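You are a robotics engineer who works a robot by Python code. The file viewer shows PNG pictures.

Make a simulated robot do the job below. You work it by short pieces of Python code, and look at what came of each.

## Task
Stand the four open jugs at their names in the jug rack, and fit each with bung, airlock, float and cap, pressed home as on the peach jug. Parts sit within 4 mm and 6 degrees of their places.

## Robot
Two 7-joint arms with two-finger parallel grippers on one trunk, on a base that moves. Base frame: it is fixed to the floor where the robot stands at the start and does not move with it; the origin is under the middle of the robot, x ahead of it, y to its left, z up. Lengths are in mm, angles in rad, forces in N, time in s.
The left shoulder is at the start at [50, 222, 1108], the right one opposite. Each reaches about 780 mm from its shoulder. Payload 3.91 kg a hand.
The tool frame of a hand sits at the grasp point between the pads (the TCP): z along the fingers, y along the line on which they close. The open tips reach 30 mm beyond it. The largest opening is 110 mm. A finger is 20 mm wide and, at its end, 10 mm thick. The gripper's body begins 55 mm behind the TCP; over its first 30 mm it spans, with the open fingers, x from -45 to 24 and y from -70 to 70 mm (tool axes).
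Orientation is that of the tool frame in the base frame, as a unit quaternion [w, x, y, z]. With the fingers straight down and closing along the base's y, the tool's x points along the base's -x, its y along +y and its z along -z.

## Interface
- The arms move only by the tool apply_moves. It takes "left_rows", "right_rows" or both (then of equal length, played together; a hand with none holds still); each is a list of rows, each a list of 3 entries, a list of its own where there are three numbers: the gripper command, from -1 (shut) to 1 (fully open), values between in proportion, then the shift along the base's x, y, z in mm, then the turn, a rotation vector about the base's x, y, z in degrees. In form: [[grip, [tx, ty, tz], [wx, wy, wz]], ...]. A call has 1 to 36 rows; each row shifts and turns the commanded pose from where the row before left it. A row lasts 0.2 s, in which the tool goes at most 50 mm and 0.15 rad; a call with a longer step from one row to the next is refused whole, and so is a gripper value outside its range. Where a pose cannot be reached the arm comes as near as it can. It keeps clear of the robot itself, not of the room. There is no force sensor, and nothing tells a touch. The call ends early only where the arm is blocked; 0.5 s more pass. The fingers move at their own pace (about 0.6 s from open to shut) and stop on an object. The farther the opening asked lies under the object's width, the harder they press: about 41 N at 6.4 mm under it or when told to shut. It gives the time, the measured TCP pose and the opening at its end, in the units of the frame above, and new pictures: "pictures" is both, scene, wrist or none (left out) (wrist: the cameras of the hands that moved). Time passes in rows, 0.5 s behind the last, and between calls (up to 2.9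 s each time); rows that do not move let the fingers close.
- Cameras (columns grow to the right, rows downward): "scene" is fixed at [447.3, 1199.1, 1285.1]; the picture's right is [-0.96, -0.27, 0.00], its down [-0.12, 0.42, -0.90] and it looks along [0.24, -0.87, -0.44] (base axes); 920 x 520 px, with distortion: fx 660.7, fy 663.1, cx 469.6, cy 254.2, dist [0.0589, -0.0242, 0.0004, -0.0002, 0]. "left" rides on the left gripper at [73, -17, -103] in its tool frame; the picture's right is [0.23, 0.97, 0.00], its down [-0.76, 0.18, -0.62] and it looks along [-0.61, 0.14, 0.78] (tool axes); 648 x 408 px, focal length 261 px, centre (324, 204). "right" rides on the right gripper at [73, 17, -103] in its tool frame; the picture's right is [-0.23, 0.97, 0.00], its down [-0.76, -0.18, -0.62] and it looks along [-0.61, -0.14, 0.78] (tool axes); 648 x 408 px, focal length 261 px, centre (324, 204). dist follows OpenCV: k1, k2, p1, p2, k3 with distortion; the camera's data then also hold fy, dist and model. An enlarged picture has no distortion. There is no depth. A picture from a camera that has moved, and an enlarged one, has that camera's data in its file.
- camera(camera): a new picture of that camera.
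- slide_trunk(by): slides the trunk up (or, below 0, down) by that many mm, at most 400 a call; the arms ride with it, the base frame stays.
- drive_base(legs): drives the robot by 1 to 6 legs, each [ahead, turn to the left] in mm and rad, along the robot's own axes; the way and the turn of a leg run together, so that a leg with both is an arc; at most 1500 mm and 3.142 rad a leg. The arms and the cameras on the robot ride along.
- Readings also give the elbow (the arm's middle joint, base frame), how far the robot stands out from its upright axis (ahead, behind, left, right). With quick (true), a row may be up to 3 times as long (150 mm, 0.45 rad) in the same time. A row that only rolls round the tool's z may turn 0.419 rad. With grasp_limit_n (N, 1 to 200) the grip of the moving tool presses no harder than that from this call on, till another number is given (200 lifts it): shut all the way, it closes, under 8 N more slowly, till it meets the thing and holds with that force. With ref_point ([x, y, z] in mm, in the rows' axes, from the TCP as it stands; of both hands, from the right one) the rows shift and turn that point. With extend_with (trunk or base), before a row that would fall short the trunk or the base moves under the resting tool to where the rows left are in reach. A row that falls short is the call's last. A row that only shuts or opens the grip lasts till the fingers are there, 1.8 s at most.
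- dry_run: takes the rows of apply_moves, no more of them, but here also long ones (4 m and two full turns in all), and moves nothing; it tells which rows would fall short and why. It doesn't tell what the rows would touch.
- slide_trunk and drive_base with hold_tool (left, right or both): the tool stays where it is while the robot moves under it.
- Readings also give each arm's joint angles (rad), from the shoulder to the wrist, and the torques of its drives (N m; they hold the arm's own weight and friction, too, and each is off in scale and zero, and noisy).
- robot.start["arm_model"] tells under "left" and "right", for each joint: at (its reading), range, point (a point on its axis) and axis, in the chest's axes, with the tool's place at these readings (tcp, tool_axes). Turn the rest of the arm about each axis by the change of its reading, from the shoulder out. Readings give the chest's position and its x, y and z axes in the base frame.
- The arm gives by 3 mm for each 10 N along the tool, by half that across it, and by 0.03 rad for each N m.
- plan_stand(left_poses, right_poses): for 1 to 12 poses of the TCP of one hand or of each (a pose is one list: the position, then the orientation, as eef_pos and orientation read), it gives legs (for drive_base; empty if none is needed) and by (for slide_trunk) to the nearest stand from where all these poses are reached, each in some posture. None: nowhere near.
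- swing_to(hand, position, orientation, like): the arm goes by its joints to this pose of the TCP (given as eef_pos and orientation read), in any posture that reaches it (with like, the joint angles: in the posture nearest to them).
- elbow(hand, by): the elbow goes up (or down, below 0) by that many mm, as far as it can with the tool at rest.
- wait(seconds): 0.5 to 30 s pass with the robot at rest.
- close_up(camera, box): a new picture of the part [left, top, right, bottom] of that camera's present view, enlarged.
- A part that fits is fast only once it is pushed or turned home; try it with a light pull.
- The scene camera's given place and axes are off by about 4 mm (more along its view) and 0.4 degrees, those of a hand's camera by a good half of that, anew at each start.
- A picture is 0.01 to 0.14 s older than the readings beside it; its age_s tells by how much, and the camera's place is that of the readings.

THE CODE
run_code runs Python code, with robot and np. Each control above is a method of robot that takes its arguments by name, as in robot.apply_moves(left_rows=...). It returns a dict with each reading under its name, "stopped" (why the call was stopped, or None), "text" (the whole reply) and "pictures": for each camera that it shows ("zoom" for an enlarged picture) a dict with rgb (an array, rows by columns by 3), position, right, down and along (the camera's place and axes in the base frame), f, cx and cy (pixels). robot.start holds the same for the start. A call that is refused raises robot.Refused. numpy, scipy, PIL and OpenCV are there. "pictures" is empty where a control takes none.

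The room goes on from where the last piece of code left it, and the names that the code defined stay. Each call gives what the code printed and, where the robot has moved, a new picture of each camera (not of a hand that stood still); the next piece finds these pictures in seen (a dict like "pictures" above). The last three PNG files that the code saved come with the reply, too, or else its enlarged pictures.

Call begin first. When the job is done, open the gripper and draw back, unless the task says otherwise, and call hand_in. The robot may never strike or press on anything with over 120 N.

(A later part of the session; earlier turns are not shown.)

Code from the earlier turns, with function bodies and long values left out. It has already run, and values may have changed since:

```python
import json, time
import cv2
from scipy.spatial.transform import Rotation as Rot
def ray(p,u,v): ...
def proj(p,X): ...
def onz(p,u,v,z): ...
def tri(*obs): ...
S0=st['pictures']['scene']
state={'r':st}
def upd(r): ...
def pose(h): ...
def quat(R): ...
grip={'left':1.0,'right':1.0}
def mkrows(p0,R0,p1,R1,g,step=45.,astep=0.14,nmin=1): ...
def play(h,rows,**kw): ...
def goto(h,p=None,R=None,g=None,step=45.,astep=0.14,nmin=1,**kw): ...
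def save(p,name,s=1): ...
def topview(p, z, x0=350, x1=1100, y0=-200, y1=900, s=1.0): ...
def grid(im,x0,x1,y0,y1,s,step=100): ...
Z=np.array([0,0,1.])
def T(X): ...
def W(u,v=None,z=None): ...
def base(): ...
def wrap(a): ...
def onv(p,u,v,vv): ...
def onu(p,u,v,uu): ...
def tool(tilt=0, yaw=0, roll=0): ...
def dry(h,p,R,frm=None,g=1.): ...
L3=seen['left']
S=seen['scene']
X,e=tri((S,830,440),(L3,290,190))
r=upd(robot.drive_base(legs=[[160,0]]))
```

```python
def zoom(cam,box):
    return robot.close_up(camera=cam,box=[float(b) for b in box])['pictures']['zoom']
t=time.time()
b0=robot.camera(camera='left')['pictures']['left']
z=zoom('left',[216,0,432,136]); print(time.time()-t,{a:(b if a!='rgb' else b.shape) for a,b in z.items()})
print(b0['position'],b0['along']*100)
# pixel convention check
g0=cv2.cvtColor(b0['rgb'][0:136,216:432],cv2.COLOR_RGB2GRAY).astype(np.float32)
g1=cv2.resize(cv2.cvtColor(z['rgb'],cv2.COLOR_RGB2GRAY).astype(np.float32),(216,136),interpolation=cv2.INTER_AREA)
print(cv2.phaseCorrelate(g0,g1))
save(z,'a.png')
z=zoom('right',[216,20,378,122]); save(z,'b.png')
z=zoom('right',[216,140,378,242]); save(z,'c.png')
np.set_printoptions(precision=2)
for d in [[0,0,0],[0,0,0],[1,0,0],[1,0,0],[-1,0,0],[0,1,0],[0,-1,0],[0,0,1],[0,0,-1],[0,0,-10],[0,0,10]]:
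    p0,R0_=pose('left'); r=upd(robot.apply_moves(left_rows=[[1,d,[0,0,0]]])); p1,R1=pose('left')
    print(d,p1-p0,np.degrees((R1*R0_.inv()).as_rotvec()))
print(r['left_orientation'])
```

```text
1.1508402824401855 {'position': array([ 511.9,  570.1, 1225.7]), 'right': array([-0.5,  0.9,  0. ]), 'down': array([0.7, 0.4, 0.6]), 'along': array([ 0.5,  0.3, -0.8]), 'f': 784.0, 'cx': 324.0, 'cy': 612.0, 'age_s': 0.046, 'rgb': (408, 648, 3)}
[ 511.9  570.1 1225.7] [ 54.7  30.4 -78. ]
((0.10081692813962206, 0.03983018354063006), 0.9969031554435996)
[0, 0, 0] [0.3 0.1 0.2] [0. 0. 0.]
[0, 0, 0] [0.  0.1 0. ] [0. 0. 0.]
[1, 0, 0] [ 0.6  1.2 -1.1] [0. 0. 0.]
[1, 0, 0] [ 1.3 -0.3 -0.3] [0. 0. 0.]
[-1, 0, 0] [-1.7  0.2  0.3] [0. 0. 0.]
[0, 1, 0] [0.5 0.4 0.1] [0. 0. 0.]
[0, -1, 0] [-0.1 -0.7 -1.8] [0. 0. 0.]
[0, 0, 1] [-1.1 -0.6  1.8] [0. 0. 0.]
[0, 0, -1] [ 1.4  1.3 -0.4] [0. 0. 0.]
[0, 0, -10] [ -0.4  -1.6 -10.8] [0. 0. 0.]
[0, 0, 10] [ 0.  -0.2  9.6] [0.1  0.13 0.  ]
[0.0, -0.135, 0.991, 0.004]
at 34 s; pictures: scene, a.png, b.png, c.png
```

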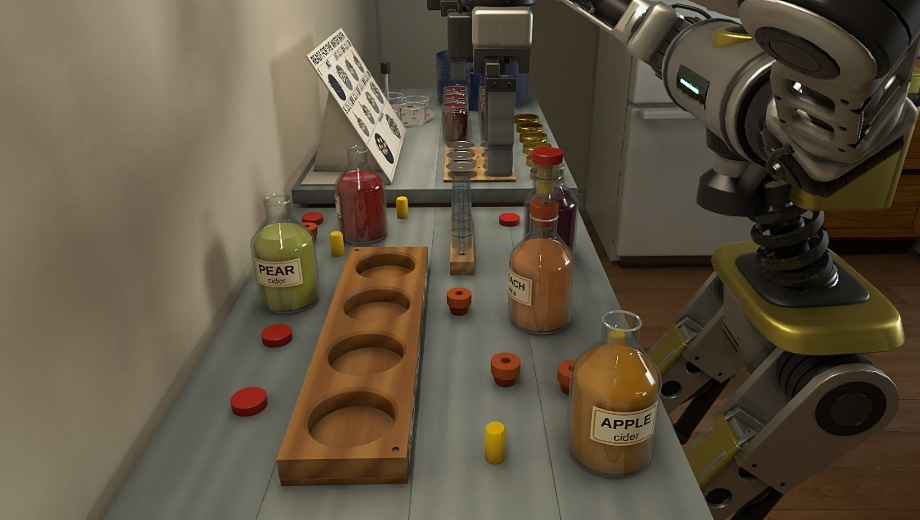

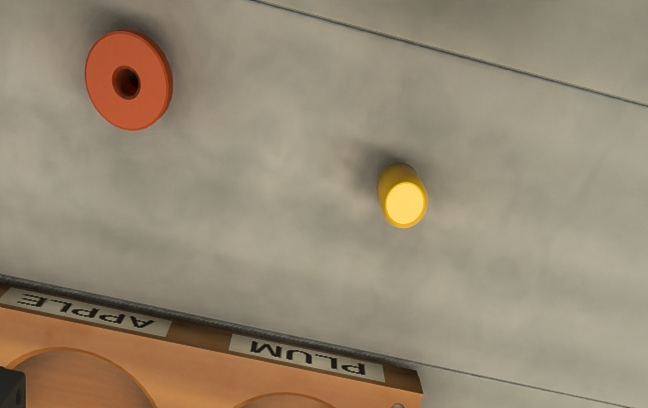

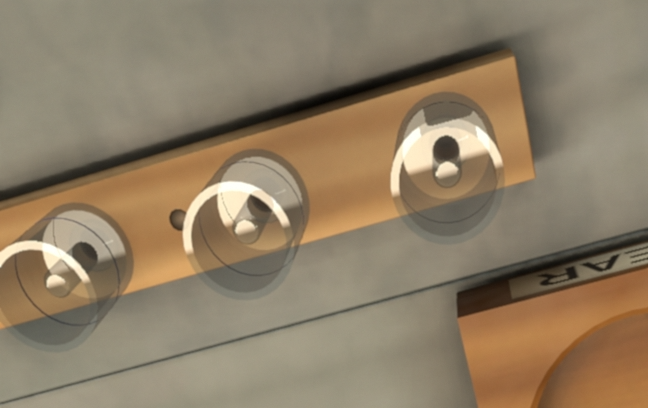

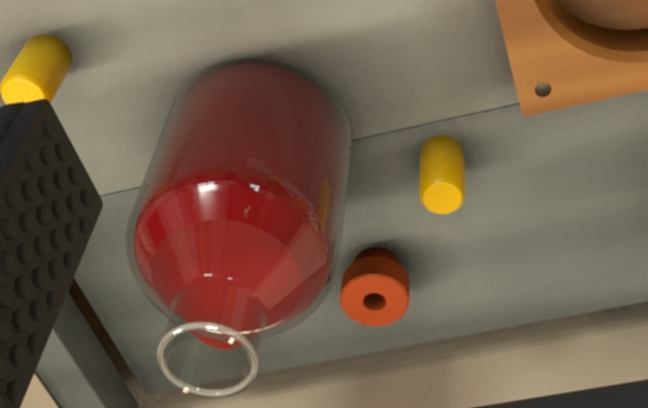

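```python
def orange_centroid(p):
    im=p['rgb'].astype(float); m=((im[...,0]-im[...,1])>35)&(im[...,0]>1.6*im[...,1])
    n,l,s,c=cv2.connectedComponentsWithStats(m.astype(np.uint8)); k=1+np.argmax(s[1:,4])
    cnt=max(cv2.findContours((l==k).astype(np.uint8),cv2.RETR_EXTERNAL,cv2.CHAIN_APPROX_NONE)[0],key=len)
    M=cv2.moments(cnt); return M['m10']/M['m00']+.5,M['m01']/M['m00']+.5
cmd=np.zeros(3); ref=None
for d in [[0,0,0],[1,0,0],[1,0,0],[-1,0,0],[0,1,0],[0,-1,0],[-1,0,0],[5,0,0],[-5,0,0],[0,5,0],[0,-5,0],[0,0,0]]:
    r=upd(robot.apply_moves(left_rows=[[1,d,[0,0,0]]])); cmd+=d
    z=zoom('left',[204,0,312,68]); c=orange_centroid(z)
    if ref is None: ref=z; X0=onz(z,*c,790); p00=pose('left')[0]
    X=onz(ref,*c,790)
    print(cmd,'seen',(X0-X)[:2],'read',pose('left')[0]-p00,'cam',z['position']-ref['position'],(z['along']-ref['along'])*1000)
```

```text
[0. 0. 0.] seen [0. 0.] read [0. 0. 0.] cam [0. 0. 0.] [0. 0. 0.]
[1. 0. 0.] seen [0.96 0.13] read [1.8 1.4 0.9] cam [ 3.1  0.7 -1.3] [-0.8  0.3 -0.5]
[2. 0. 0.] seen [1.85 0.42] read [2.3 1.1 1.6] cam [ 2.3  0.9 -0.7] [0.1 1.9 0.9]
[1. 0. 0.] seen [ 1.21 -0.59] read [1.  0.7 1.8] cam [ 1.7 -1.4  0.2] [-0.3  0.1 -0.2]
[1. 1. 0.] seen [0.88 0.33] read [0.9 1.5 1.9] cam [ 1.5 -0.5 -0.6] [ 0.7 -0.4  0.3]
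[1. 0. 0.] seen [ 1.23 -0.23] read [2.  0.2 1.6] cam [ 1.9 -0.6  0.3] [0.1 1.2 0.4]
[0. 0. 0.] seen [0.03 0.24] read [-0.1  1.1  0.7] cam [ 0.2  0.2 -0.4] [-0.7  0.6 -0.2]
[5. 0. 0.] seen [ 4.26 -0.45] read [4.5 0.1 1.1] cam [ 5.2 -0.8  0.1] [-2.   1.2 -0.9]
[0. 0. 0.] seen [ 0.19 -0.22] read [-0.3  1.   1.2] cam [ 1.3  0.4 -0.7] [-0.4  0.9  0. ]
[0. 5. 0.] seen [-0.68  4.87] read [-0.2  4.9  2.2] cam [ 0.   5.7 -0.7] [-0.6  0.  -0.4]
[0. 0. 0.] seen [0.06 0.26] read [0.5 1.  1.3] cam [-1.1  0.1  0. ] [-0.9  0.3 -0.5]
[0. 0. 0.] seen [ 0.04 -0.21] read [0.5 0.9 1.2] cam [-1.  0.  0.] [-1.2  0.2 -0.8]
at 40 s; pictures: scene, 074_zoom.png, 076_zoom.png, 078_zoom.png
```

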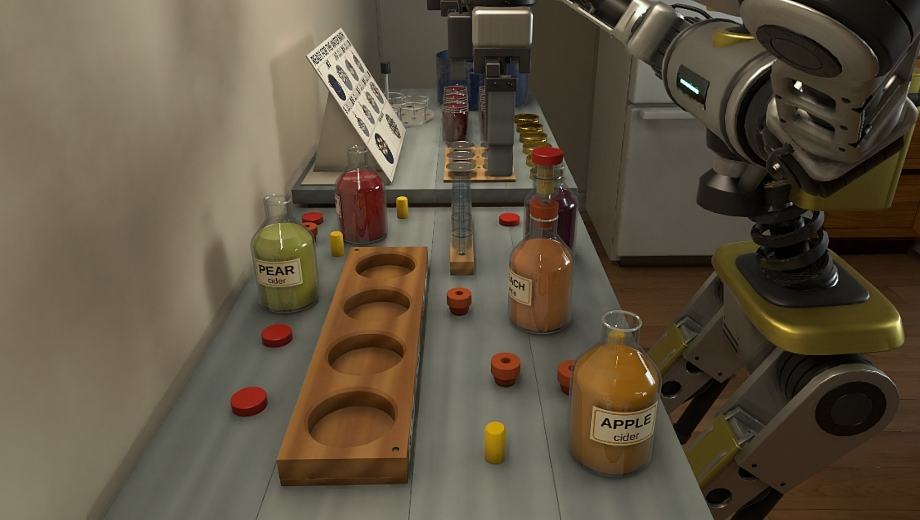

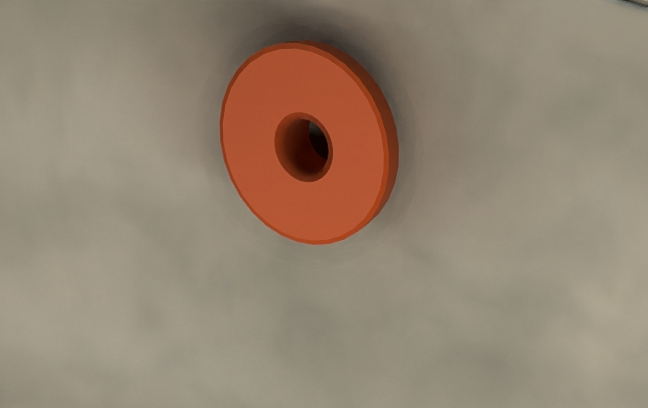

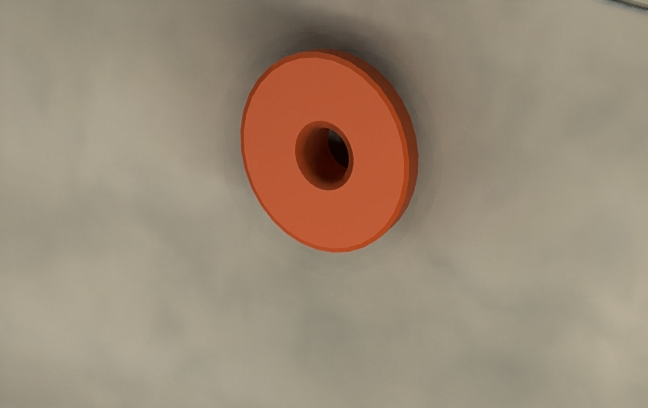

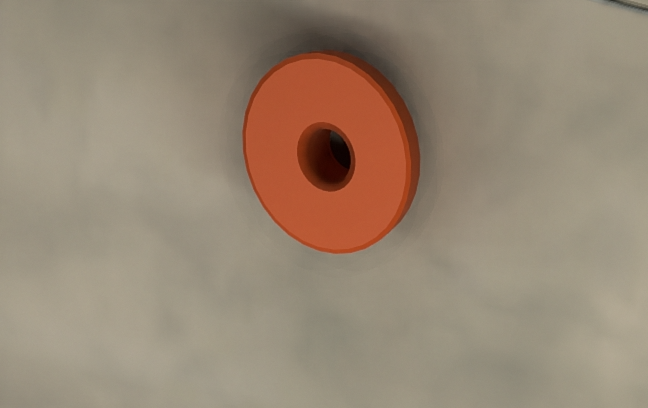

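```python
import pickle,os
CMD={h:list(pose(h)) for h in('left','right')}
def resync(h=None):
    for k in ([h] if h else ('left','right')): CMD[k]=list(pose(k))
def go(h,p=None,R=None,g=None,step=45.,astep=0.14,nmin=1,free=True,hold=0,quiet=False,**kw):
    p0,R0=CMD[h]
    if p is None:p=p0
    if R is None:R=R0
    p=np.array(p,float)
    if g is not None: grip[h]=g
    rows=mkrows(p0,R0,p,R,grip[h],step,astep,nmin)+[[float(grip[h]),[0,0,0],[0,0,0]]]*hold
    r=play(h,rows,**kw)
    p2,R2=pose(h); e=p2-p; w=(R2*R.inv()).as_rotvec()
    short=[l for l in r['text'].split('\n') if 'reach' in l or 'block' in l or 'short' in l]
    if r['stopped'] or short:
        print('!!',r['stopped'],short); CMD[h]=[p2,R2]; state['bad']=True
    else:
        state['bad']=False
        if free: CMD[h]=[p+0.3*e, Rot.from_rotvec(0.3*w)*R]
        else: CMD[h]=[p,R]
    if not quiet: print(h,'T',T(p2),'err(uvz)',T(e),'rot',T(np.degrees(w)),'open',r[h+'_opening'])
    return r
def mosaic(cam,s=3,rows=2,r0=0):
    w,hh=648/s,408/s; tiles=[]
    for j in range(rows):
        tiles.append([zoom(cam,[i*w,r0+j*hh,(i+1)*w,r0+(j+1)*hh]) for i in range(s)])
    p=dict(tiles[0][0]); p['rgb']=np.vstack([np.hstack([t['rgb'] for t in row]) for row in tiles])
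    p['cam']=cam; p['tcp']=pose(cam); p['cmd']=tuple(CMD[cam])
    return p
VIEWS=[]
def safe_go(h,p,R,**kw):
    t=dry(h,p,R,frm=CMD[h],g=grip[h])
    if 'every row is in reach' not in t:
        print('skip',T(p),t[:200]); return False
    go(h,p,R,**kw); return True
go('right',W(700,-130,1130),tool())
for (u,v,z,tl,yw,rl) in [(720,430,1100,0,0,0),(830,400,1100,0,0,0),(800,250,1100,0,0,0),(650,330,1100,0,0,0),(780,330,1090,20,0,0),(780,400,1100,0,0,60),(800,330,1100,0,0,120),(760,400,1100,0,0,180)]:
    if safe_go('left',W(u,v,z),tool(tl,yw,rl)):
        VIEWS.append(mosaic('left'))
print(len(VIEWS),{a:(b if a!='rgb' else b.shape) for a,b in VIEWS[0].items()})
save(VIEWS[1],'a.png',.6);save(VIEWS[2],'b.png',.6);save(VIEWS[-1],'c.png',.6)
```

```text
right T [ 698.96 -125.97 1132.1 ] err(uvz) [-1.04  4.03  2.1 ] rot [ 0.11 -0.02 -0.21] open 110.2
left T [ 719.65  429.5  1100.7 ] err(uvz) [-0.35 -0.5   0.7 ] rot [ 0.33 -0.16  0.01] open 110.0
left T [ 828.96  400.43 1099.1 ] err(uvz) [-1.04  0.43 -0.9 ] rot [-0.23  0.03  0.01] open 110.0
skip [ 800.  250. 1100.] left hand would fall short: row 1 (row 1: joint 2 at its end (1 is at the shoulder); short by 104.0 mm and 0.0 rad; another posture of the arm reaches the last pose; with extend_with the robot looks f
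left T [ 648.3   329.01 1099.6 ] err(uvz) [-1.7  -0.99 -0.4 ] rot [0.   0.   0.13] open 110.0
left T [ 780.31  330.91 1089.7 ] err(uvz) [ 0.31  0.91 -0.3 ] rot [ 0.02  0.24 -0.21] open 110.0
left T [ 781.37  399.83 1100.9 ] err(uvz) [ 1.37 -0.17  0.9 ] rot [-0.04  0.11  0.28] open 110.0
skip [ 800.  330. 1100.] left hand would fall short: row 1 (row 1: joint 2 at its end (1 is at the shoulder); short by 8.0 mm and 0.087 rad; another posture of the arm reaches the last pose; with extend_with the robot looks f
left T [ 761.46  398.4  1101.6 ] err(uvz) [ 1.46 -1.6   1.6 ] rot [ 0.08 -0.24 -0.1 ] open 110.0
6 {'position': array([ 512.6,  569.7, 1203.1]), 'right': array([-0.48,  0.88,  0.  ]), 'down': array([0.69, 0.37, 0.62]), 'along': array([ 0.55,  0.3 , -0.78]), 'f': 784.0, 'cx': 972.0, 'cy': 612.0, 'age_s': 0.052, 'rgb': (816, 1944, 3), 'cam': 'left', 'tcp': (array([ 578.7,  606.2, 1100.7]), Rotation.from_matrix(array([[-0.96, -0.27,  0.  ],
                            [-0.27,  0.96,  0.01],
                            [-0.  ,  0.01, -1.  ]]))), 'cmd': (array([ 578.84,  606.6 , 1100.21]), Rotation.from_matrix(array([[-0.96, -0.27,  0.  ],
                            [-0.27,  0.96,  0.  ],
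                            [-0.  ,  0.  , -1.  ]])))}
at 51 s; pictures: scene, right, left, a.png, b.png, c.png
```

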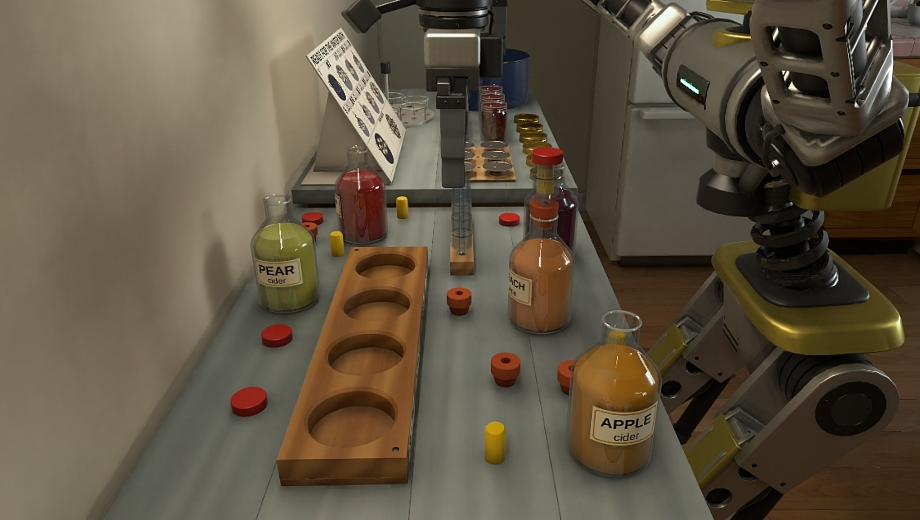

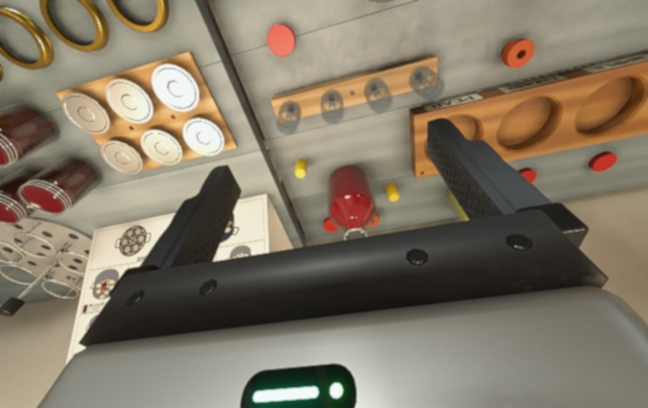

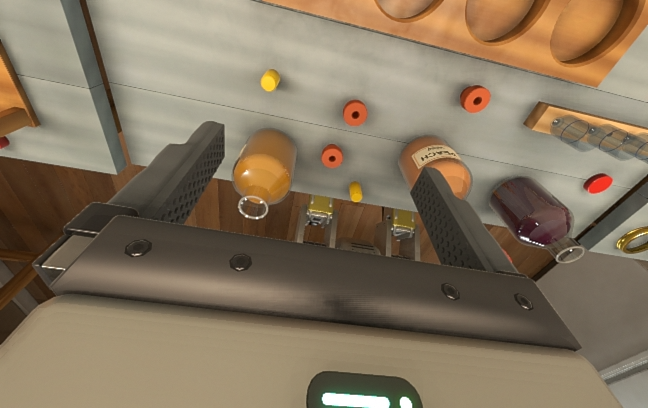

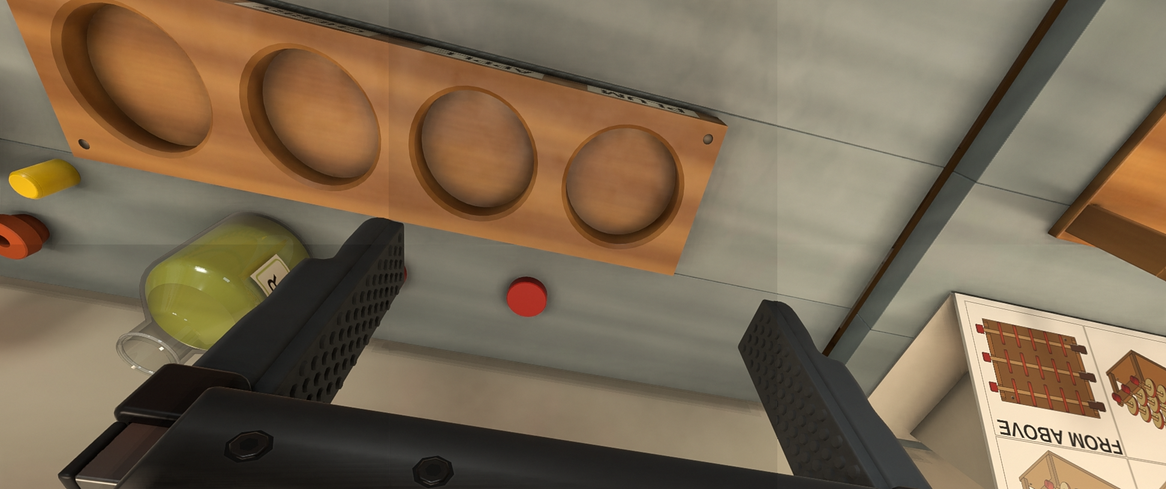

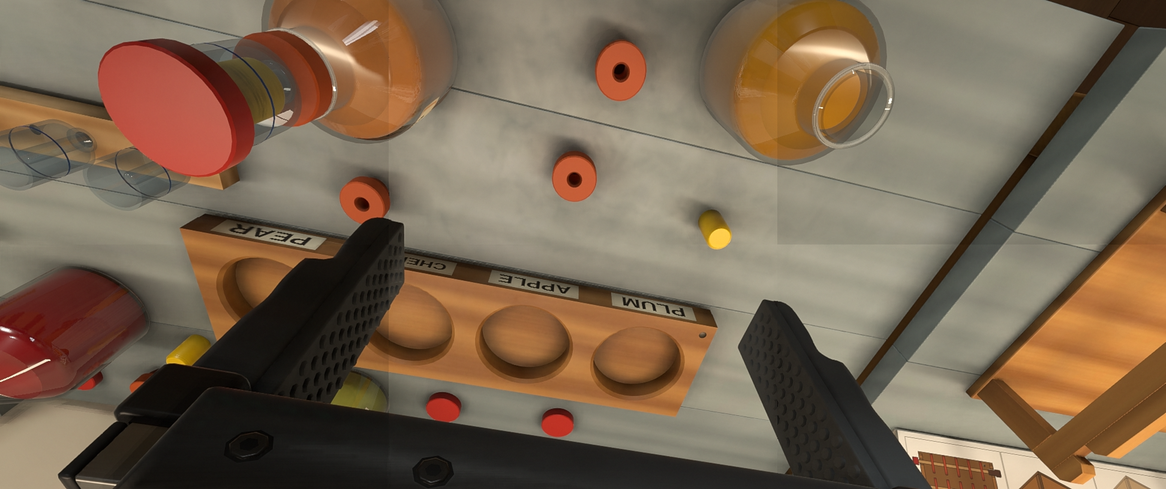

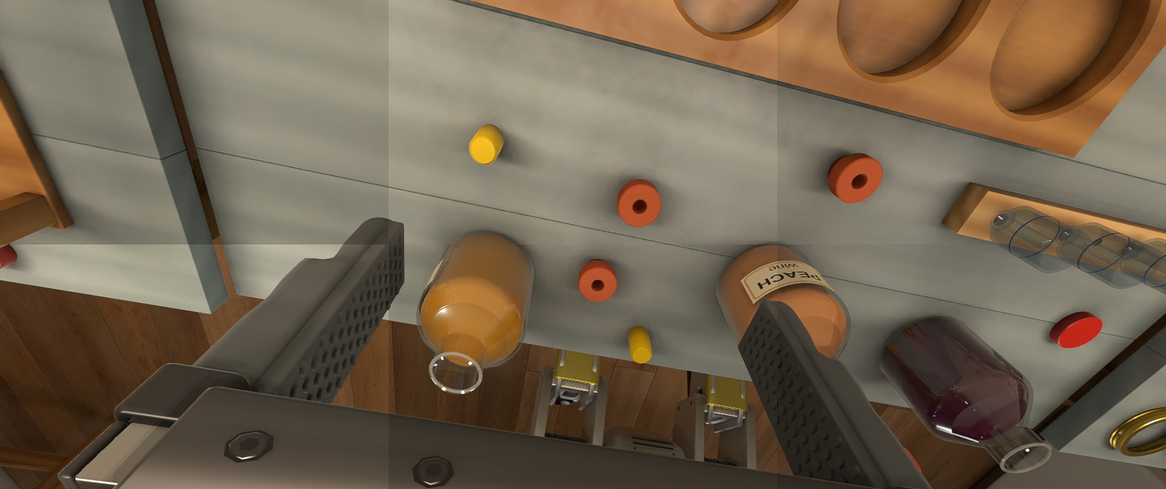

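```python
go('left',W(700,470,1140),tool(0,0,90))
go('left',W(680,500,1170),tool(0,0,0))
print(state['r']['left_joint angles'],state['r']['right_joint angles'])
try:
    r=upd(robot.swing_to(hand='left',position=W(680,500,1170).tolist(),orientation=quat(tool()),like=[2.1,0.8,-1.59,1.75,-1.13,1.85,-2.13]))
    print(r['text']); resync('left')
except robot.Refused as e: print('refused',e)
```

```text
left T [ 699.71  469.48 1140.3 ] err(uvz) [-0.29 -0.52  0.3 ] rot [ 0.05 -0.25 -0.13] open 110.0
left T [ 680.47  498.9  1170.3 ] err(uvz) [ 0.47 -1.1   0.3 ] rot [ 0.23 -0.03 -0.33] open 110.0
[-0.332, 2.093, 0.963, 1.895, -0.887, 1.89, -2.367] [2.332, 1.215, -1.719, 1.885, -1.119, 2.019, -2.395]
clock: 62.0
left_eef_pos: [522.5, 662.6, 1170.5]
left_orientation: [0.0, -0.135, 0.991, -0.002]
left_opening: 110.0
left_joint angles: [2.517, 1.114, -1.803, 1.894, -0.953, 2.012, -2.26]
left_joint torques: [6.8, -6.08, 4.0, -2.6, 0.05, 0.02, -0.04]
left_elbow: [304.6, 797.0, 1225.8]
right_eef_pos: [707.1, 65.0, 1132.0]
right_orientation: [0.0, -0.136, 0.991, -0.001]
right_opening: 110.2
right_joint angles: [2.358, 1.213, -1.749, 1.885, -1.114, 2.012, -2.4]
right_joint torques: [8.56, -7.29, 5.29, -1.68, 0.03, 0.08, -0.06]
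right_elbow: [556.4, -145.5, 1191.6]
trunk travel left (down, up): [-350.0, 132.0]
robot x, y, heading: [293.4, 294.8, 0.266]
stands out: [387.0, 293.0, 547.0, 559.0]
chest position: [293.9, 295.7, 1107.7]
chest axes: [[0.9651, 0.2618, 0.0001], [-0.2618, 0.9651, 0.0002], [0.0, -0.0002, 1.0]]
at 62 s; pictures: scene, left
```

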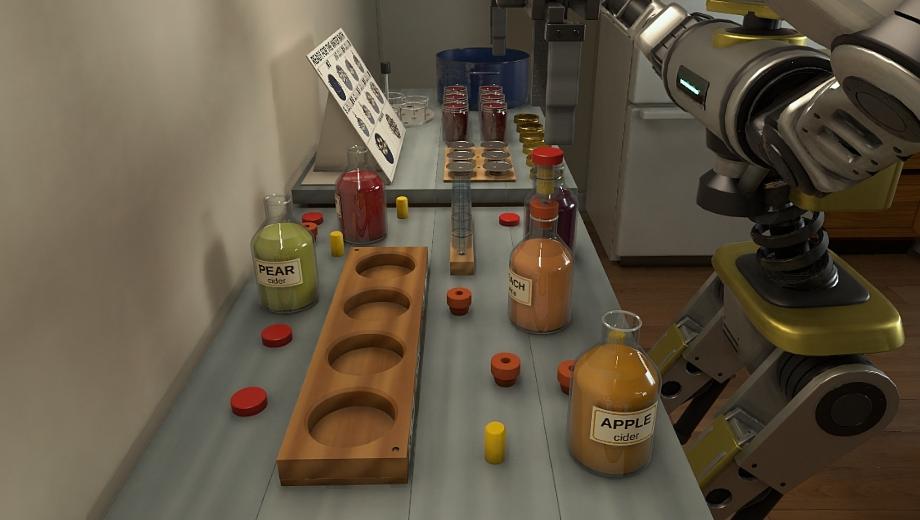

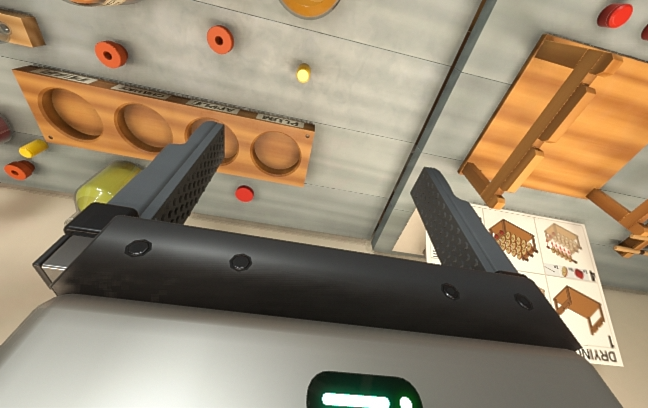

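```python
r=upd(robot.slide_trunk(by=50)); resync()
print(r['chest position'],r['robot x, y, heading'])
for (u,v,z,tl,yw,rl) in [(720,430,1100,0,0,0),(800,250,1090,0,0,0),(880,230,1060,15,0,0),(780,200,1090,0,0,60),(780,300,1090,0,0,120),(620,330,1100,0,0,90),(700,420,1100,25,-30,0)]:
    if safe_go('left',W(u,v,z),tool(tl,yw,rl)):
        VIEWS.append(mosaic('left'))
go('left',W(650,560,1130),tool())
n=len(VIEWS);print(n)
for (u,v,z,tl,yw,rl) in [(680,-100,1090,0,0,0),(830,-80,1060,0,0,0),(900,-50,1060,15,0,0),(820,150,1090,0,0,0),(680,260,1100,0,0,0),(760,200,1090,0,0,-60),(790,100,1090,0,0,-120),(780,150,1090,0,0,-180),(780,50,1090,0,0,-90),(700,50,1090,25,30,0)]:
    if safe_go('right',W(u,v,z),tool(tl,yw,rl)):
        VIEWS.append(mosaic('right'))
print(len(VIEWS))
save(VIEWS[n+1],'a.png',.6);save(VIEWS[n+2],'b.png',.6);save(VIEWS[8],'c.png',.6)
```

```text
[292.4, 295.4, 1159.1] [293.4, 294.8, 0.266]
left T [ 718.89  428.99 1100.4 ] err(uvz) [-1.11 -1.01  0.4 ] rot [ 0.13  0.1  -0.1 ] open 110.0
left T [ 801.12  246.16 1091.8 ] err(uvz) [ 1.12 -3.84  1.8 ] rot [ 0.1  -0.13  0.13] open 110.0
left T [ 878.5   230.31 1060.9 ] err(uvz) [-1.5   0.31  0.9 ] rot [0.38 0.09 0.21] open 110.0
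left T [ 781.28  199.68 1087.7 ] err(uvz) [ 1.28 -0.32 -2.3 ] rot [-0.19  0.17  0.12] open 110.0
left T [ 778.15  299.54 1091.3 ] err(uvz) [-1.85 -0.46  1.3 ] rot [-0.11  0.23 -0.06] open 110.0
left T [ 616.91  331.08 1101.1 ] err(uvz) [-3.09  1.08  1.1 ] rot [ 0.12 -0.34 -0.23] open 110.0
left T [ 700.53  419.66 1100.9 ] err(uvz) [ 0.53 -0.34  0.9 ] rot [ 0.01 -0.18 -0.19] open 110.0
left T [ 650.71  561.84 1128.6 ] err(uvz) [ 0.71  1.84 -1.4 ] rot [0.   0.   0.24] open 110.0
13
right T [ 679.29  -99.97 1090.8 ] err(uvz) [-0.71  0.03  0.8 ] rot [ 0.24  0.08 -0.33] open 110.2
right T [ 828.48  -80.64 1060.1 ] err(uvz) [-1.52 -0.64  0.1 ] rot [ 0.36  0.07 -0.33] open 110.2
right T [ 899.57  -49.19 1060.6 ] err(uvz) [-0.43  0.81  0.6 ] rot [-0.21 -0.05  0.13] open 110.2
right T [ 820.27  149.43 1089.  ] err(uvz) [ 0.27 -0.57 -1.  ] rot [-0.27 -0.31 -0.1 ] open 110.2
right T [ 680.77  262.73 1101.1 ] err(uvz) [0.77 2.73 1.1 ] rot [-0.24 -0.08 -0.1 ] open 110.2
right T [ 760.86  200.15 1089.3 ] err(uvz) [ 0.86  0.15 -0.7 ] rot [ 0.25 -0.05 -0.32] open 110.2
right T [ 791.06   97.24 1089.3 ] err(uvz) [ 1.06 -2.76 -0.7 ] rot [ 0.09 -0.21  0.12] open 110.2
right T [ 777.99  150.78 1090.4 ] err(uvz) [-2.01  0.78  0.4 ] rot [-0.24 -0.08  0.13] open 110.2
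right T [ 779.58   49.88 1091.1 ] err(uvz) [-0.42 -0.12  1.1 ] rot [-0.18 -0.14  0.19] open 110.2
right T [ 699.98   49.85 1089.1 ] err(uvz) [-0.02 -0.15 -0.9 ] rot [0.08 0.04 0.35] open 110.2
23
at 97 s; pictures: scene, right, left, a.png, b.png, c.png
```

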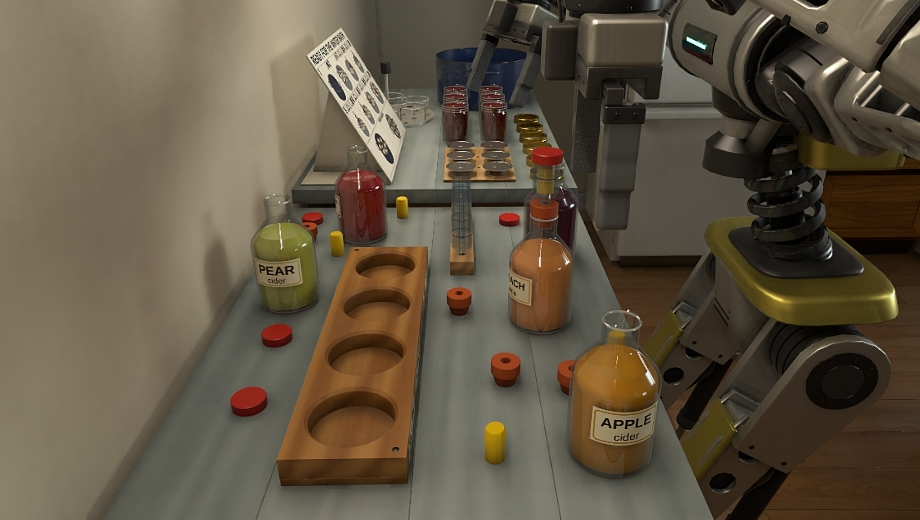

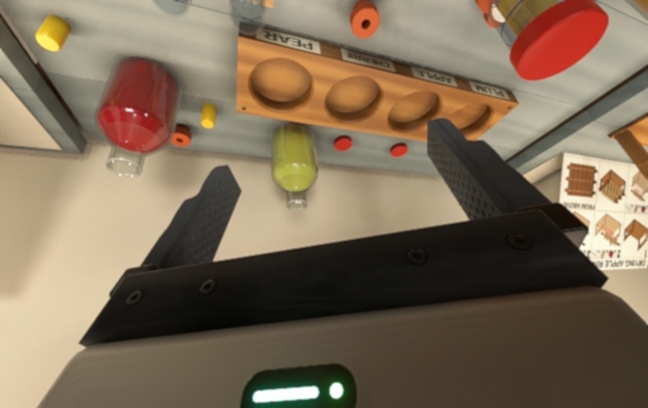

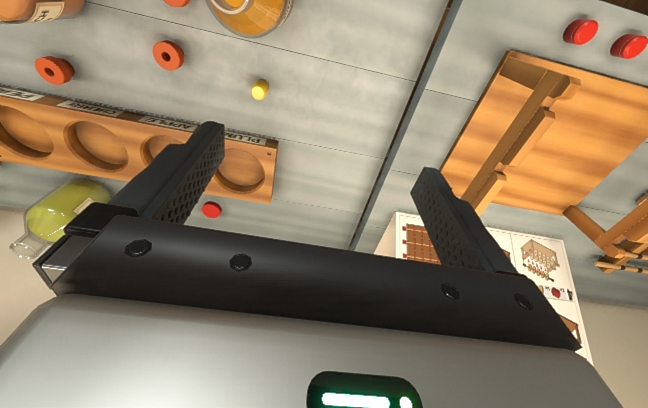

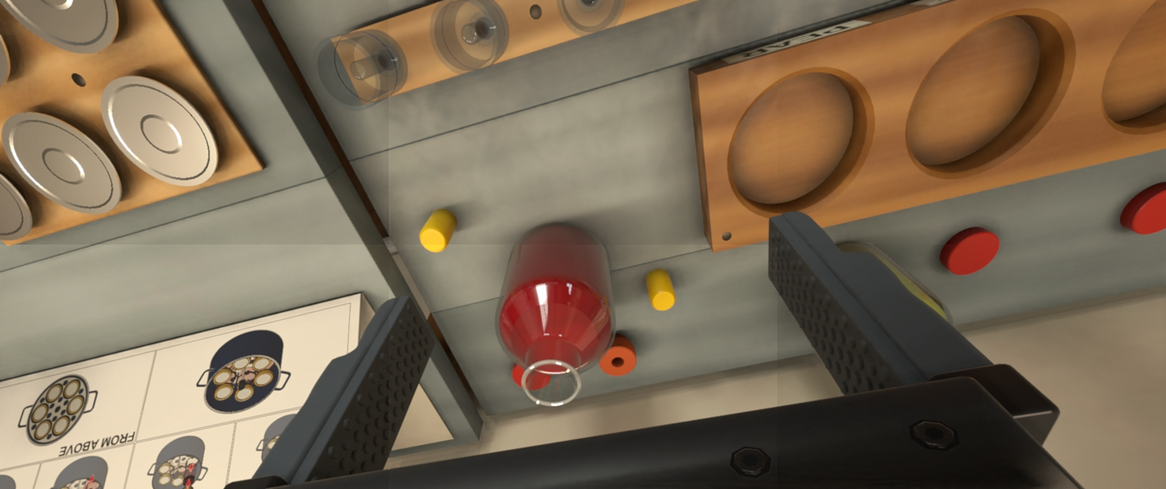

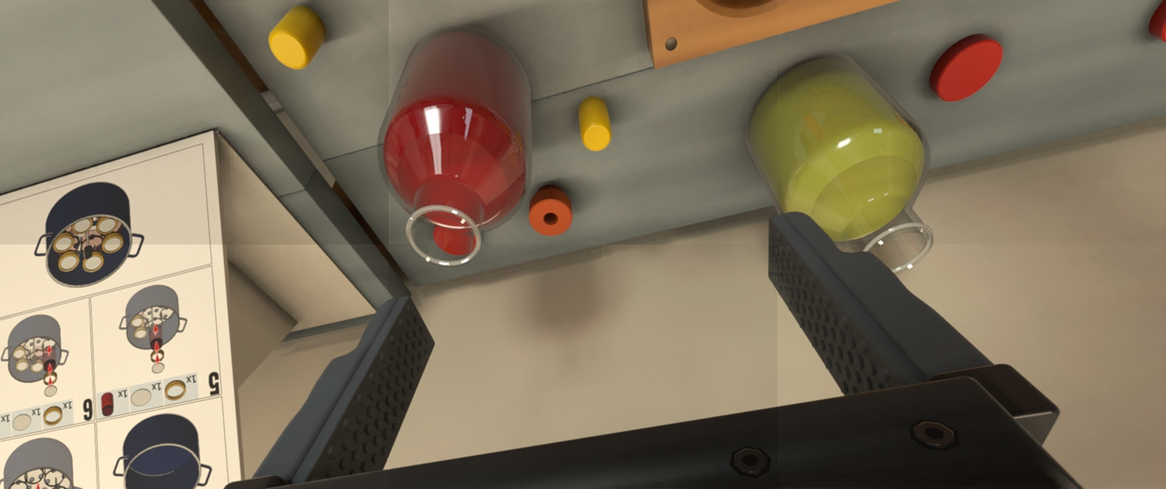

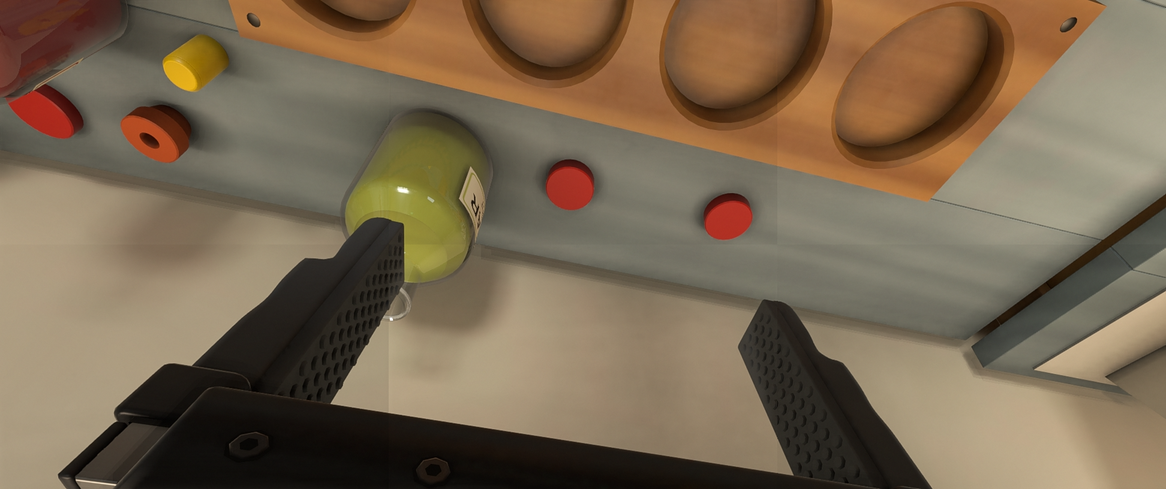

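```python
pickle.dump(VIEWS,open('views.pkl','wb'))
def c6(p,u,v,z): return T(onz(p,u/.6,v/.6,z))[:2]
V8=VIEWS[8];V14=VIEWS[14];V5=VIEWS[5]
PARTS={'cap1':c6(V8,728,218,767),'cap2':c6(V8,570,187,767),'cap3':c6(V8,42,112,767),'cap4':T(onz(S0,509,217,767))[:2],
 'float1':c6(V5,485,148,793),'float2':c6(V5,641,352,793),'float3':c6(V8,183,74,793),'float4':c6(V14,435,238,793),
 'bung1':c6(V5,598,285,790),'bung2':c6(V5,639,206,790),'bung3':c6(V5,859,181,790),'bung4':c6(V8,150,140,790)}
for k,v in PARTS.items(): print(k,v)
def score(im,kind):
    im=im.astype(np.float32)+1; r,g,b=im[...,0],im[...,1],im[...,2]; s=r+g+b
    if kind=='float': return ((r+g)/2-b)/s*3   # yellowness
    return (r-(g+b)/2)/s*3
ANG=np.arange(24)*2*np.pi/24; DIRS=np.stack([np.cos(ANG),np.sin(ANG)],1)
CIR=np.stack([np.cos(np.arange(48)*np.pi/24),np.sin(np.arange(48)*np.pi/24),np.zeros(48)],1)
SH={'cap':[(22,0),(22,13)],'float':[(11,0),(11,39),(9.5,41)],'bung':[(13,0),(19,20),(19,37)]}
def model_pts(kind,c,sh=None,Rm=None):
    P=np.vstack([CIR*r+Z*z for r,z in (sh or SH[kind])])
    if Rm is not None: P=P@Rm.T
    return P+c
def silhouette(p,kind,c,margin=0.35,dbg=False):
    if (c-p['position'])@p['along']<30: return None
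    uv=proj(p,model_pts(kind,c)); lo=uv.min(0);hi=uv.max(0); m=margin*(hi-lo).min()+8
    H,Wd=p['rgb'].shape[:2]
    if lo[0]<2 or lo[1]<2 or hi[0]>Wd-2 or hi[1]>H-2: return None
    x0,y0=np.maximum(0,lo-m).astype(int); x1,y1=np.minimum([Wd,H],hi+m).astype(int)
    crop=p['rgb'][y0:y1,x0:x1]; sc=cv2.GaussianBlur(score(crop,kind),(0,0),0.6)
    cu=(uv.mean(0)-[x0,y0]).astype(int)
    inner=np.zeros(sc.shape,np.uint8); cv2.fillConvexPoly(inner,cv2.convexHull((uv-[x0,y0]).astype(np.int32)),1)
    fg=np.median(sc[inner>0]); bg=np.median(sc[inner==0])
    if fg-bg<0.35: return None
    k=3; big=cv2.resize(sc,None,fx=k,fy=k,interpolation=cv2.INTER_LINEAR)
    mk=(big>bg+0.45*(fg-bg)).astype(np.uint8); mk=cv2.morphologyEx(mk,cv2.MORPH_OPEN,np.ones((5,5),np.uint8))
    cs=cv2.findContours(mk,cv2.RETR_EXTERNAL,cv2.CHAIN_APPROX_NONE)[0]
    if not cs: return None
    cnt=max(cs,key=cv2.contourArea)[:,0,:]
    if cnt.min()<1 or cnt[:,0].max()>mk.shape[1]-2 or cnt[:,1].max()>mk.shape[0]-2: return None
    ar=cv2.contourArea(cv2.convexHull(cnt))/k/k/inner.sum()
    if not .75<ar<1.35: return None
    pts=(cnt+0.5)/k+[x0,y0]
    return (pts@DIRS.T).max(0)+0.5/k, ar
OBS=[]
for i,p in enumerate(VIEWS):
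    for k,uv in PARTS.items():
        s=silhouette(p,k[:-1],W(*uv,753))
        if s is not None: OBS.append((i,k,s[0]))
print(len(OBS)); 
from collections import Counter
print(Counter(o[1] for o in OBS)); print(Counter(o[0] for o in OBS))
```

```text
cap1 [1014.75  380.32]
cap2 [1021.05  233.43]
cap3 [1065.22 -200.42]
cap4 [ 672.02 -197.11]
float1 [720.95 469.8 ]
float2 [551.7  283.57]
float3 [988.19 -50.46]
float4 [ 880.78 -217.9 ]
bung1 [618.8  348.76]
bung2 [702.94 332.58]
bung3 [766.15 155.14]
bung4 [1051.65 -101.84]
99
Counter({'float3': 16, 'cap1': 14, 'float1': 11, 'bung3': 11, 'cap2': 11, 'bung2': 9, 'cap4': 7, 'bung4': 6, 'bung1': 5, 'float4': 5, 'cap3': 2, 'float2': 2})
Counter({2: 7, 17: 7, 9: 6, 0: 5, 5: 5, 6: 5, 7: 5, 8: 5, 11: 5, 13: 5, 19: 5, 3: 4, 15: 4, 18: 4, 20: 4, 21: 4, 22: 4, 10: 3, 12: 3, 14: 3, 1: 2, 4: 2, 16: 2})
at 97 s; pictures: none, as the robot has not moved
```

```python
from scipy.optimize import least_squares
from scipy.sparse import lil_matrix
def camR(p): return Rot.from_matrix(np.stack([p['right'],p['down'],p['along']],1))
NOM={}
for h in('left','right'):
    vs=[p for p in VIEWS if p['cam']==h]
    ts=np.array([p['tcp'][1].inv().apply(p['position']-p['tcp'][0]) for p in vs])
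    Rs=Rot.concatenate([p['tcp'][1].inv()*camR(p) for p in vs]); Rm=Rs.mean()
    print(h,ts.mean(0),ts.std(0),np.degrees((Rs*Rm.inv()).as_rotvec()).std(0)); print(np.round(Rm.as_matrix().T,4).tolist())
    NOM[h]=(np.array([73,-17 if h=='left' else 17,-103.]),Rm)
    NOM[h]=(0.5*(NOM[h][0]+ts.mean(0)),Rm)
def tcp_est(p):
    t,Rm=NOM[p['cam']]; Rc=camR(p)*Rm.inv(); Rt=p['tcp'][1]
    R=Rot.from_rotvec(0.3*(Rt*Rc.inv()).as_rotvec())*Rc
    return 0.5*(p['position']-R.apply(t)+p['tcp'][0]),R
def mkcam(p,pos,R):
    q=dict(p); M=R.as_matrix(); q['position']=pos;q['right']=M[:,0];q['down']=M[:,1];q['along']=M[:,2]; return q
names=list(PARTS); nV=len(VIEWS)
TE=[tcp_est(p) for p in VIEWS]
def shapes(s):
    return {'cap':[(s[0],0),(s[0],s[1]-1),(s[0]-1,s[1])],'float':[(s[2],0),(s[2],s[3]-1.8),(s[2]-1.8,s[3])],'bung':[(s[4],0),(s[5],s[6]),(s[5],s[7]-1),(s[5]-1,s[7])]}
def unpack(x):
    return x[:12].reshape(2,6),x[12],x[13:21],x[21:45].reshape(12,2),x[45:].reshape(nV,6)
def viewcam(i,mt,dv):
    p=VIEWS[i];h=p['cam'];m=mt[0 if h=='left' else 1]
    P,R=TE[i]; P=P+dv[i,:3]; R=Rot.from_rotvec(np.radians(dv[i,3:]))*R
    return mkcam(p,P+R.apply(NOM[h][0]+m[:3]),R*Rot.from_rotvec(np.radians(m[3:]))*NOM[h][1])
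def res(x):
    mt,zt,s,xy,dv=unpack(x); sh=shapes(s); out=[]
    cams=[viewcam(i,mt,dv) for i in range(nV)]
    for i,k,hh in OBS:
        uv=proj(cams[i],model_pts(k[:-1],W(*xy[names.index(k)],zt),sh[k[:-1]]))
        out.append(((uv@DIRS.T).max(0)-hh)/1.5)
    out.append((dv/[.6,.6,.6,.06,.06,.06]).ravel()); out.append((mt/[2.5,2.5,2.5,.3,.3,.3]).ravel())
    return np.concatenate(out)
def spars():
    M=lil_matrix((len(OBS)*24+nV*6+12,45+nV*6),dtype=int)
    for j,(i,k,_) in enumerate(OBS):
        r=slice(j*24,j*24+24); o=0 if VIEWS[i]['cam']=='left' else 6
        M[r,o:o+6]=1;M[r,12:21]=1;n=21+2*names.index(k);M[r,n:n+2]=1;M[r,45+6*i:51+6*i]=1
    b=len(OBS)*24
    for j in range(nV*6): M[b+j,45+j]=1
    for j in range(12): M[b+nV*6+j,j]=1
    return M
x0=np.concatenate([np.zeros(12),[753],[22,13,11,41,13,19,20,37],np.array([PARTS[k] for k in names]).ravel(),np.zeros(nV*6)])
from scipy.optimize._numdiff import approx_derivative
def solve(x0):
    Sp=spars()
    return least_squares(res,x0,jac=lambda x:approx_derivative(res,x,method='2-point',abs_step=1e-3,sparsity=Sp).toarray(),loss='soft_l1',f_scale=1.0,max_nfev=30)
t=time.time(); sol=solve(x0); print(time.time()-t)
rr=sol.fun[:len(OBS)*24].reshape(-1,24)*1.5; rms=np.sqrt((rr**2).mean(1))
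print(np.sort(rms).round(1))
OBS=[o for o,e in zip(OBS,rms) if e<1.3]; sol=solve(sol.x)
mt,zt,s,xy,dv=unpack(sol.x); print(len(OBS),'mount',mt,'zt',zt,'shape',s); 
for k,v in zip(names,xy): print(k,v)
print(dv.std(0)); print(dv)
cov=np.linalg.pinv(sol.jac.T@sol.jac); print(np.sqrt(np.diag(cov))[:21])
```

```text
left [  72.83  -17.25 -103.98] [0.97 1.13 1.02] [0.08 0.1  0.06]
[[0.2271, 0.9739, 0.0001], [-0.762, 0.1778, -0.6227], [-0.6065, 0.1414, 0.7824]]
right [  72.98   16.79 -103.25] [0.57 0.82 0.59] [0.06 0.08 0.05]
[[-0.2275, 0.9738, -0.0004], [-0.7619, -0.1782, -0.6226], [-0.6064, -0.1414, 0.7825]]
4.7513346672058105
[0.1 0.2 0.2 0.2 0.2 0.2 0.2 0.2 0.2 0.2 0.2 0.2 0.2 0.2 0.2 0.2 0.2 0.2 0.2 0.2 0.2 0.3 0.3 0.3 0.3 0.3 0.3 0.3 0.3 0.3 0.3 0.3 0.3 0.3 0.3 0.3 0.3
 0.3 0.3 0.3 0.3 0.3 0.3 0.3 0.3 0.3 0.3 0.3 0.3 0.3 0.3 0.3 0.3 0.3 0.3 0.3 0.3 0.3 0.3 0.3 0.4 0.4 0.4 0.4 0.4 0.4 0.4 0.4 0.4 0.4 0.4 0.4 0.4 0.4
 0.4 0.4 0.4 0.5 0.5 0.5 0.5 0.5 0.5 0.5 0.5 0.5 0.5 0.6 0.6 0.6 0.7 0.8 0.8 0.9 1.  1.4 1.5 1.5 7.7]
95 mount [[-1.58 -0.43  2.19 -0.13 -0.02  0.21]
 [-1.66 -1.25  0.66  0.08 -0.3   0.11]] zt 760.6629867073746 shape [20.79 12.61 11.23 40.57 13.18 19.02 16.47 31.84]
cap1 [1015.09  380.11]
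cap2 [1020.01  234.01]
cap3 [1060.97 -194.07]
cap4 [ 666.17 -188.25]
float1 [718.68 470.93]
float2 [549.65 286.39]
float3 [984.   -44.56]
float4 [ 882.98 -219.01]
bung1 [617.02 351.21]
bung2 [700.37 334.06]
bung3 [762.08 158.33]
bung4 [1049.04  -97.94]
[0.49 0.32 0.38 0.02 0.02 0.03]
[[ 0.05 -0.23 -0.57  0.    0.01  0.05]
 [-0.54  0.01  0.04  0.    0.02 -0.05]
 [ 0.52  0.47  0.04  0.03 -0.01 -0.03]
 [-0.16 -0.51 -0.   -0.04  0.   -0.02]
 [-0.17 -0.    0.12  0.    0.01 -0.02]
 [-1.4   0.36 -0.29 -0.02  0.02 -0.07]
 [-0.69 -0.25 -0.18 -0.01  0.04  0.04]
 [ 0.5   0.48 -0.29  0.02 -0.02 -0.  ]
 [-0.35 -0.08  0.16 -0.06  0.01  0.03]
 [-0.85  0.08  0.95  0.03  0.03  0.03]
 [-0.08  0.48 -0.01  0.02  0.   -0.  ]
 [ 0.19 -0.18  0.22 -0.   -0.02 -0.01]
 [ 0.17  0.11 -0.16  0.01  0.    0.01]
 [-0.28 -0.11  0.04  0.01  0.01 -0.01]
 [-0.18 -0.04  0.57  0.    0.    0.  ]
 [ 0.55 -0.29 -0.56 -0.03 -0.01 -0.08]
 [ 0.06  0.13  0.09  0.01 -0.01  0.  ]
 [ 0.23 -0.62 -0.18 -0.02 -0.01  0.01]
 [ 0.48  0.21 -0.33  0.01 -0.02 -0.01]
 [-0.17  0.21  0.46  0.    0.01  0.05]
 [ 0.32 -0.65 -0.15 -0.04 -0.02  0.  ]
 [ 0.26  0.25 -0.16  0.04 -0.02 -0.02]
 [ 0.62 -0.    0.8  -0.01 -0.07  0.01]]
[0.49 0.37 1.14 0.04 0.06 0.07 0.45 0.42 1.14 0.04 0.05 0.07 1.13 0.07 0.23 0.05 0.22 0.14 0.05 0.43 0.25]
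at 97 s; pictures: none, as the robot has not moved
```

```python
ZT=float(zt); SH.update(shapes(s)); PARTS={k:np.array(v) for k,v in zip(names,xy)}
MOUNT={h:(NOM[h][0]+mt[j,:3],Rot.from_rotvec(np.radians(mt[j,3:]))*NOM[h][1]) for j,h in enumerate(('left','right'))}
CV=[viewcam(i,mt,dv) for i in range(nV)]
def handcam(p,P,R):
    t,Rm=MOUNT[p['cam']]; q=mkcam(p,P+R.apply(t),R*Rm); q['P']=P;q['R']=R; return q
def cal(p):
    P,R=tcp_est(p); return handcam(p,P,R)
go('right',W(650,-150,1150),tool()); go('left',W(560,600,1200),tool())
def szoom(c,half):  # scene zoom about 3D point
    u,v=proj(S0,c); a=920/520
    return zoom('scene',[u-half*a,v-half,u+half*a,v+half])
SO=[]
for k in ['cap1','cap2','cap4','float1','float3','float4','bung2','bung3']:
    c=W(*PARTS[k],ZT); z=szoom(c+15*Z,45); s_=silhouette(z,k[:-1],c,margin=0.6)
    if s_ is not None: SO.append((z,k,s_[0]))
print([k for _,k,_ in SO])
def scam(z,x): return mkcam(z,z['position']+x[:3],Rot.from_rotvec(np.radians(x[3:]))*camR(z))
def sres(x):
    return np.concatenate([((proj(scam(z,x),model_pts(k[:-1],W(*PARTS[k],ZT)))@DIRS.T).max(0)-hh)/2 for z,k,hh in SO]+[x/[5,5,5,.5,.5,.5]])
ss=least_squares(sres,np.zeros(6),loss='soft_l1',diff_step=None,x_scale=[1,1,1,.1,.1,.1]); SX=ss.x
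print(SX,np.sqrt((ss.fun[:-6].reshape(-1,24)**2).mean(1))*2)
def sz(c,half): return scam(szoom(c,half),SX)
z=sz(W(645,181,975),45); save(z,'a.png'); ZP=z
z=sz(W(645,181,860),90); save(z,'b.png'); ZP2=z
z=sz(W(770,-50,850),60); save(z,'c.png'); ZA=z
```

```text
right T [ 650.83 -150.19 1151.7 ] err(uvz) [ 0.83 -0.19  1.7 ] rot [ 0.33 -0.16  0.13] open 110.2
!! None ['left hand out of reach, approached as far as the arm can: row 1 (row 1: joint 1, 6 at its end (1 is at the shoulder); short by 27.0 mm and 0.0 rad)']
left T [ 639.74  565.3  1137.9 ] err(uvz) [ 79.74 -34.7  -62.1 ] rot [ 0.21 -0.14  0.13] open 110.0
['cap1', 'cap2', 'cap4', 'float1', 'float3', 'bung2', 'bung3']
[-4.61 -2.63 -4.96 -0.23 -0.15 -0.07] [1.23 1.15 0.77 1.18 1.04 0.41 0.38]
at 100 s; pictures: scene, right, left, a.png, b.png, c.png
```

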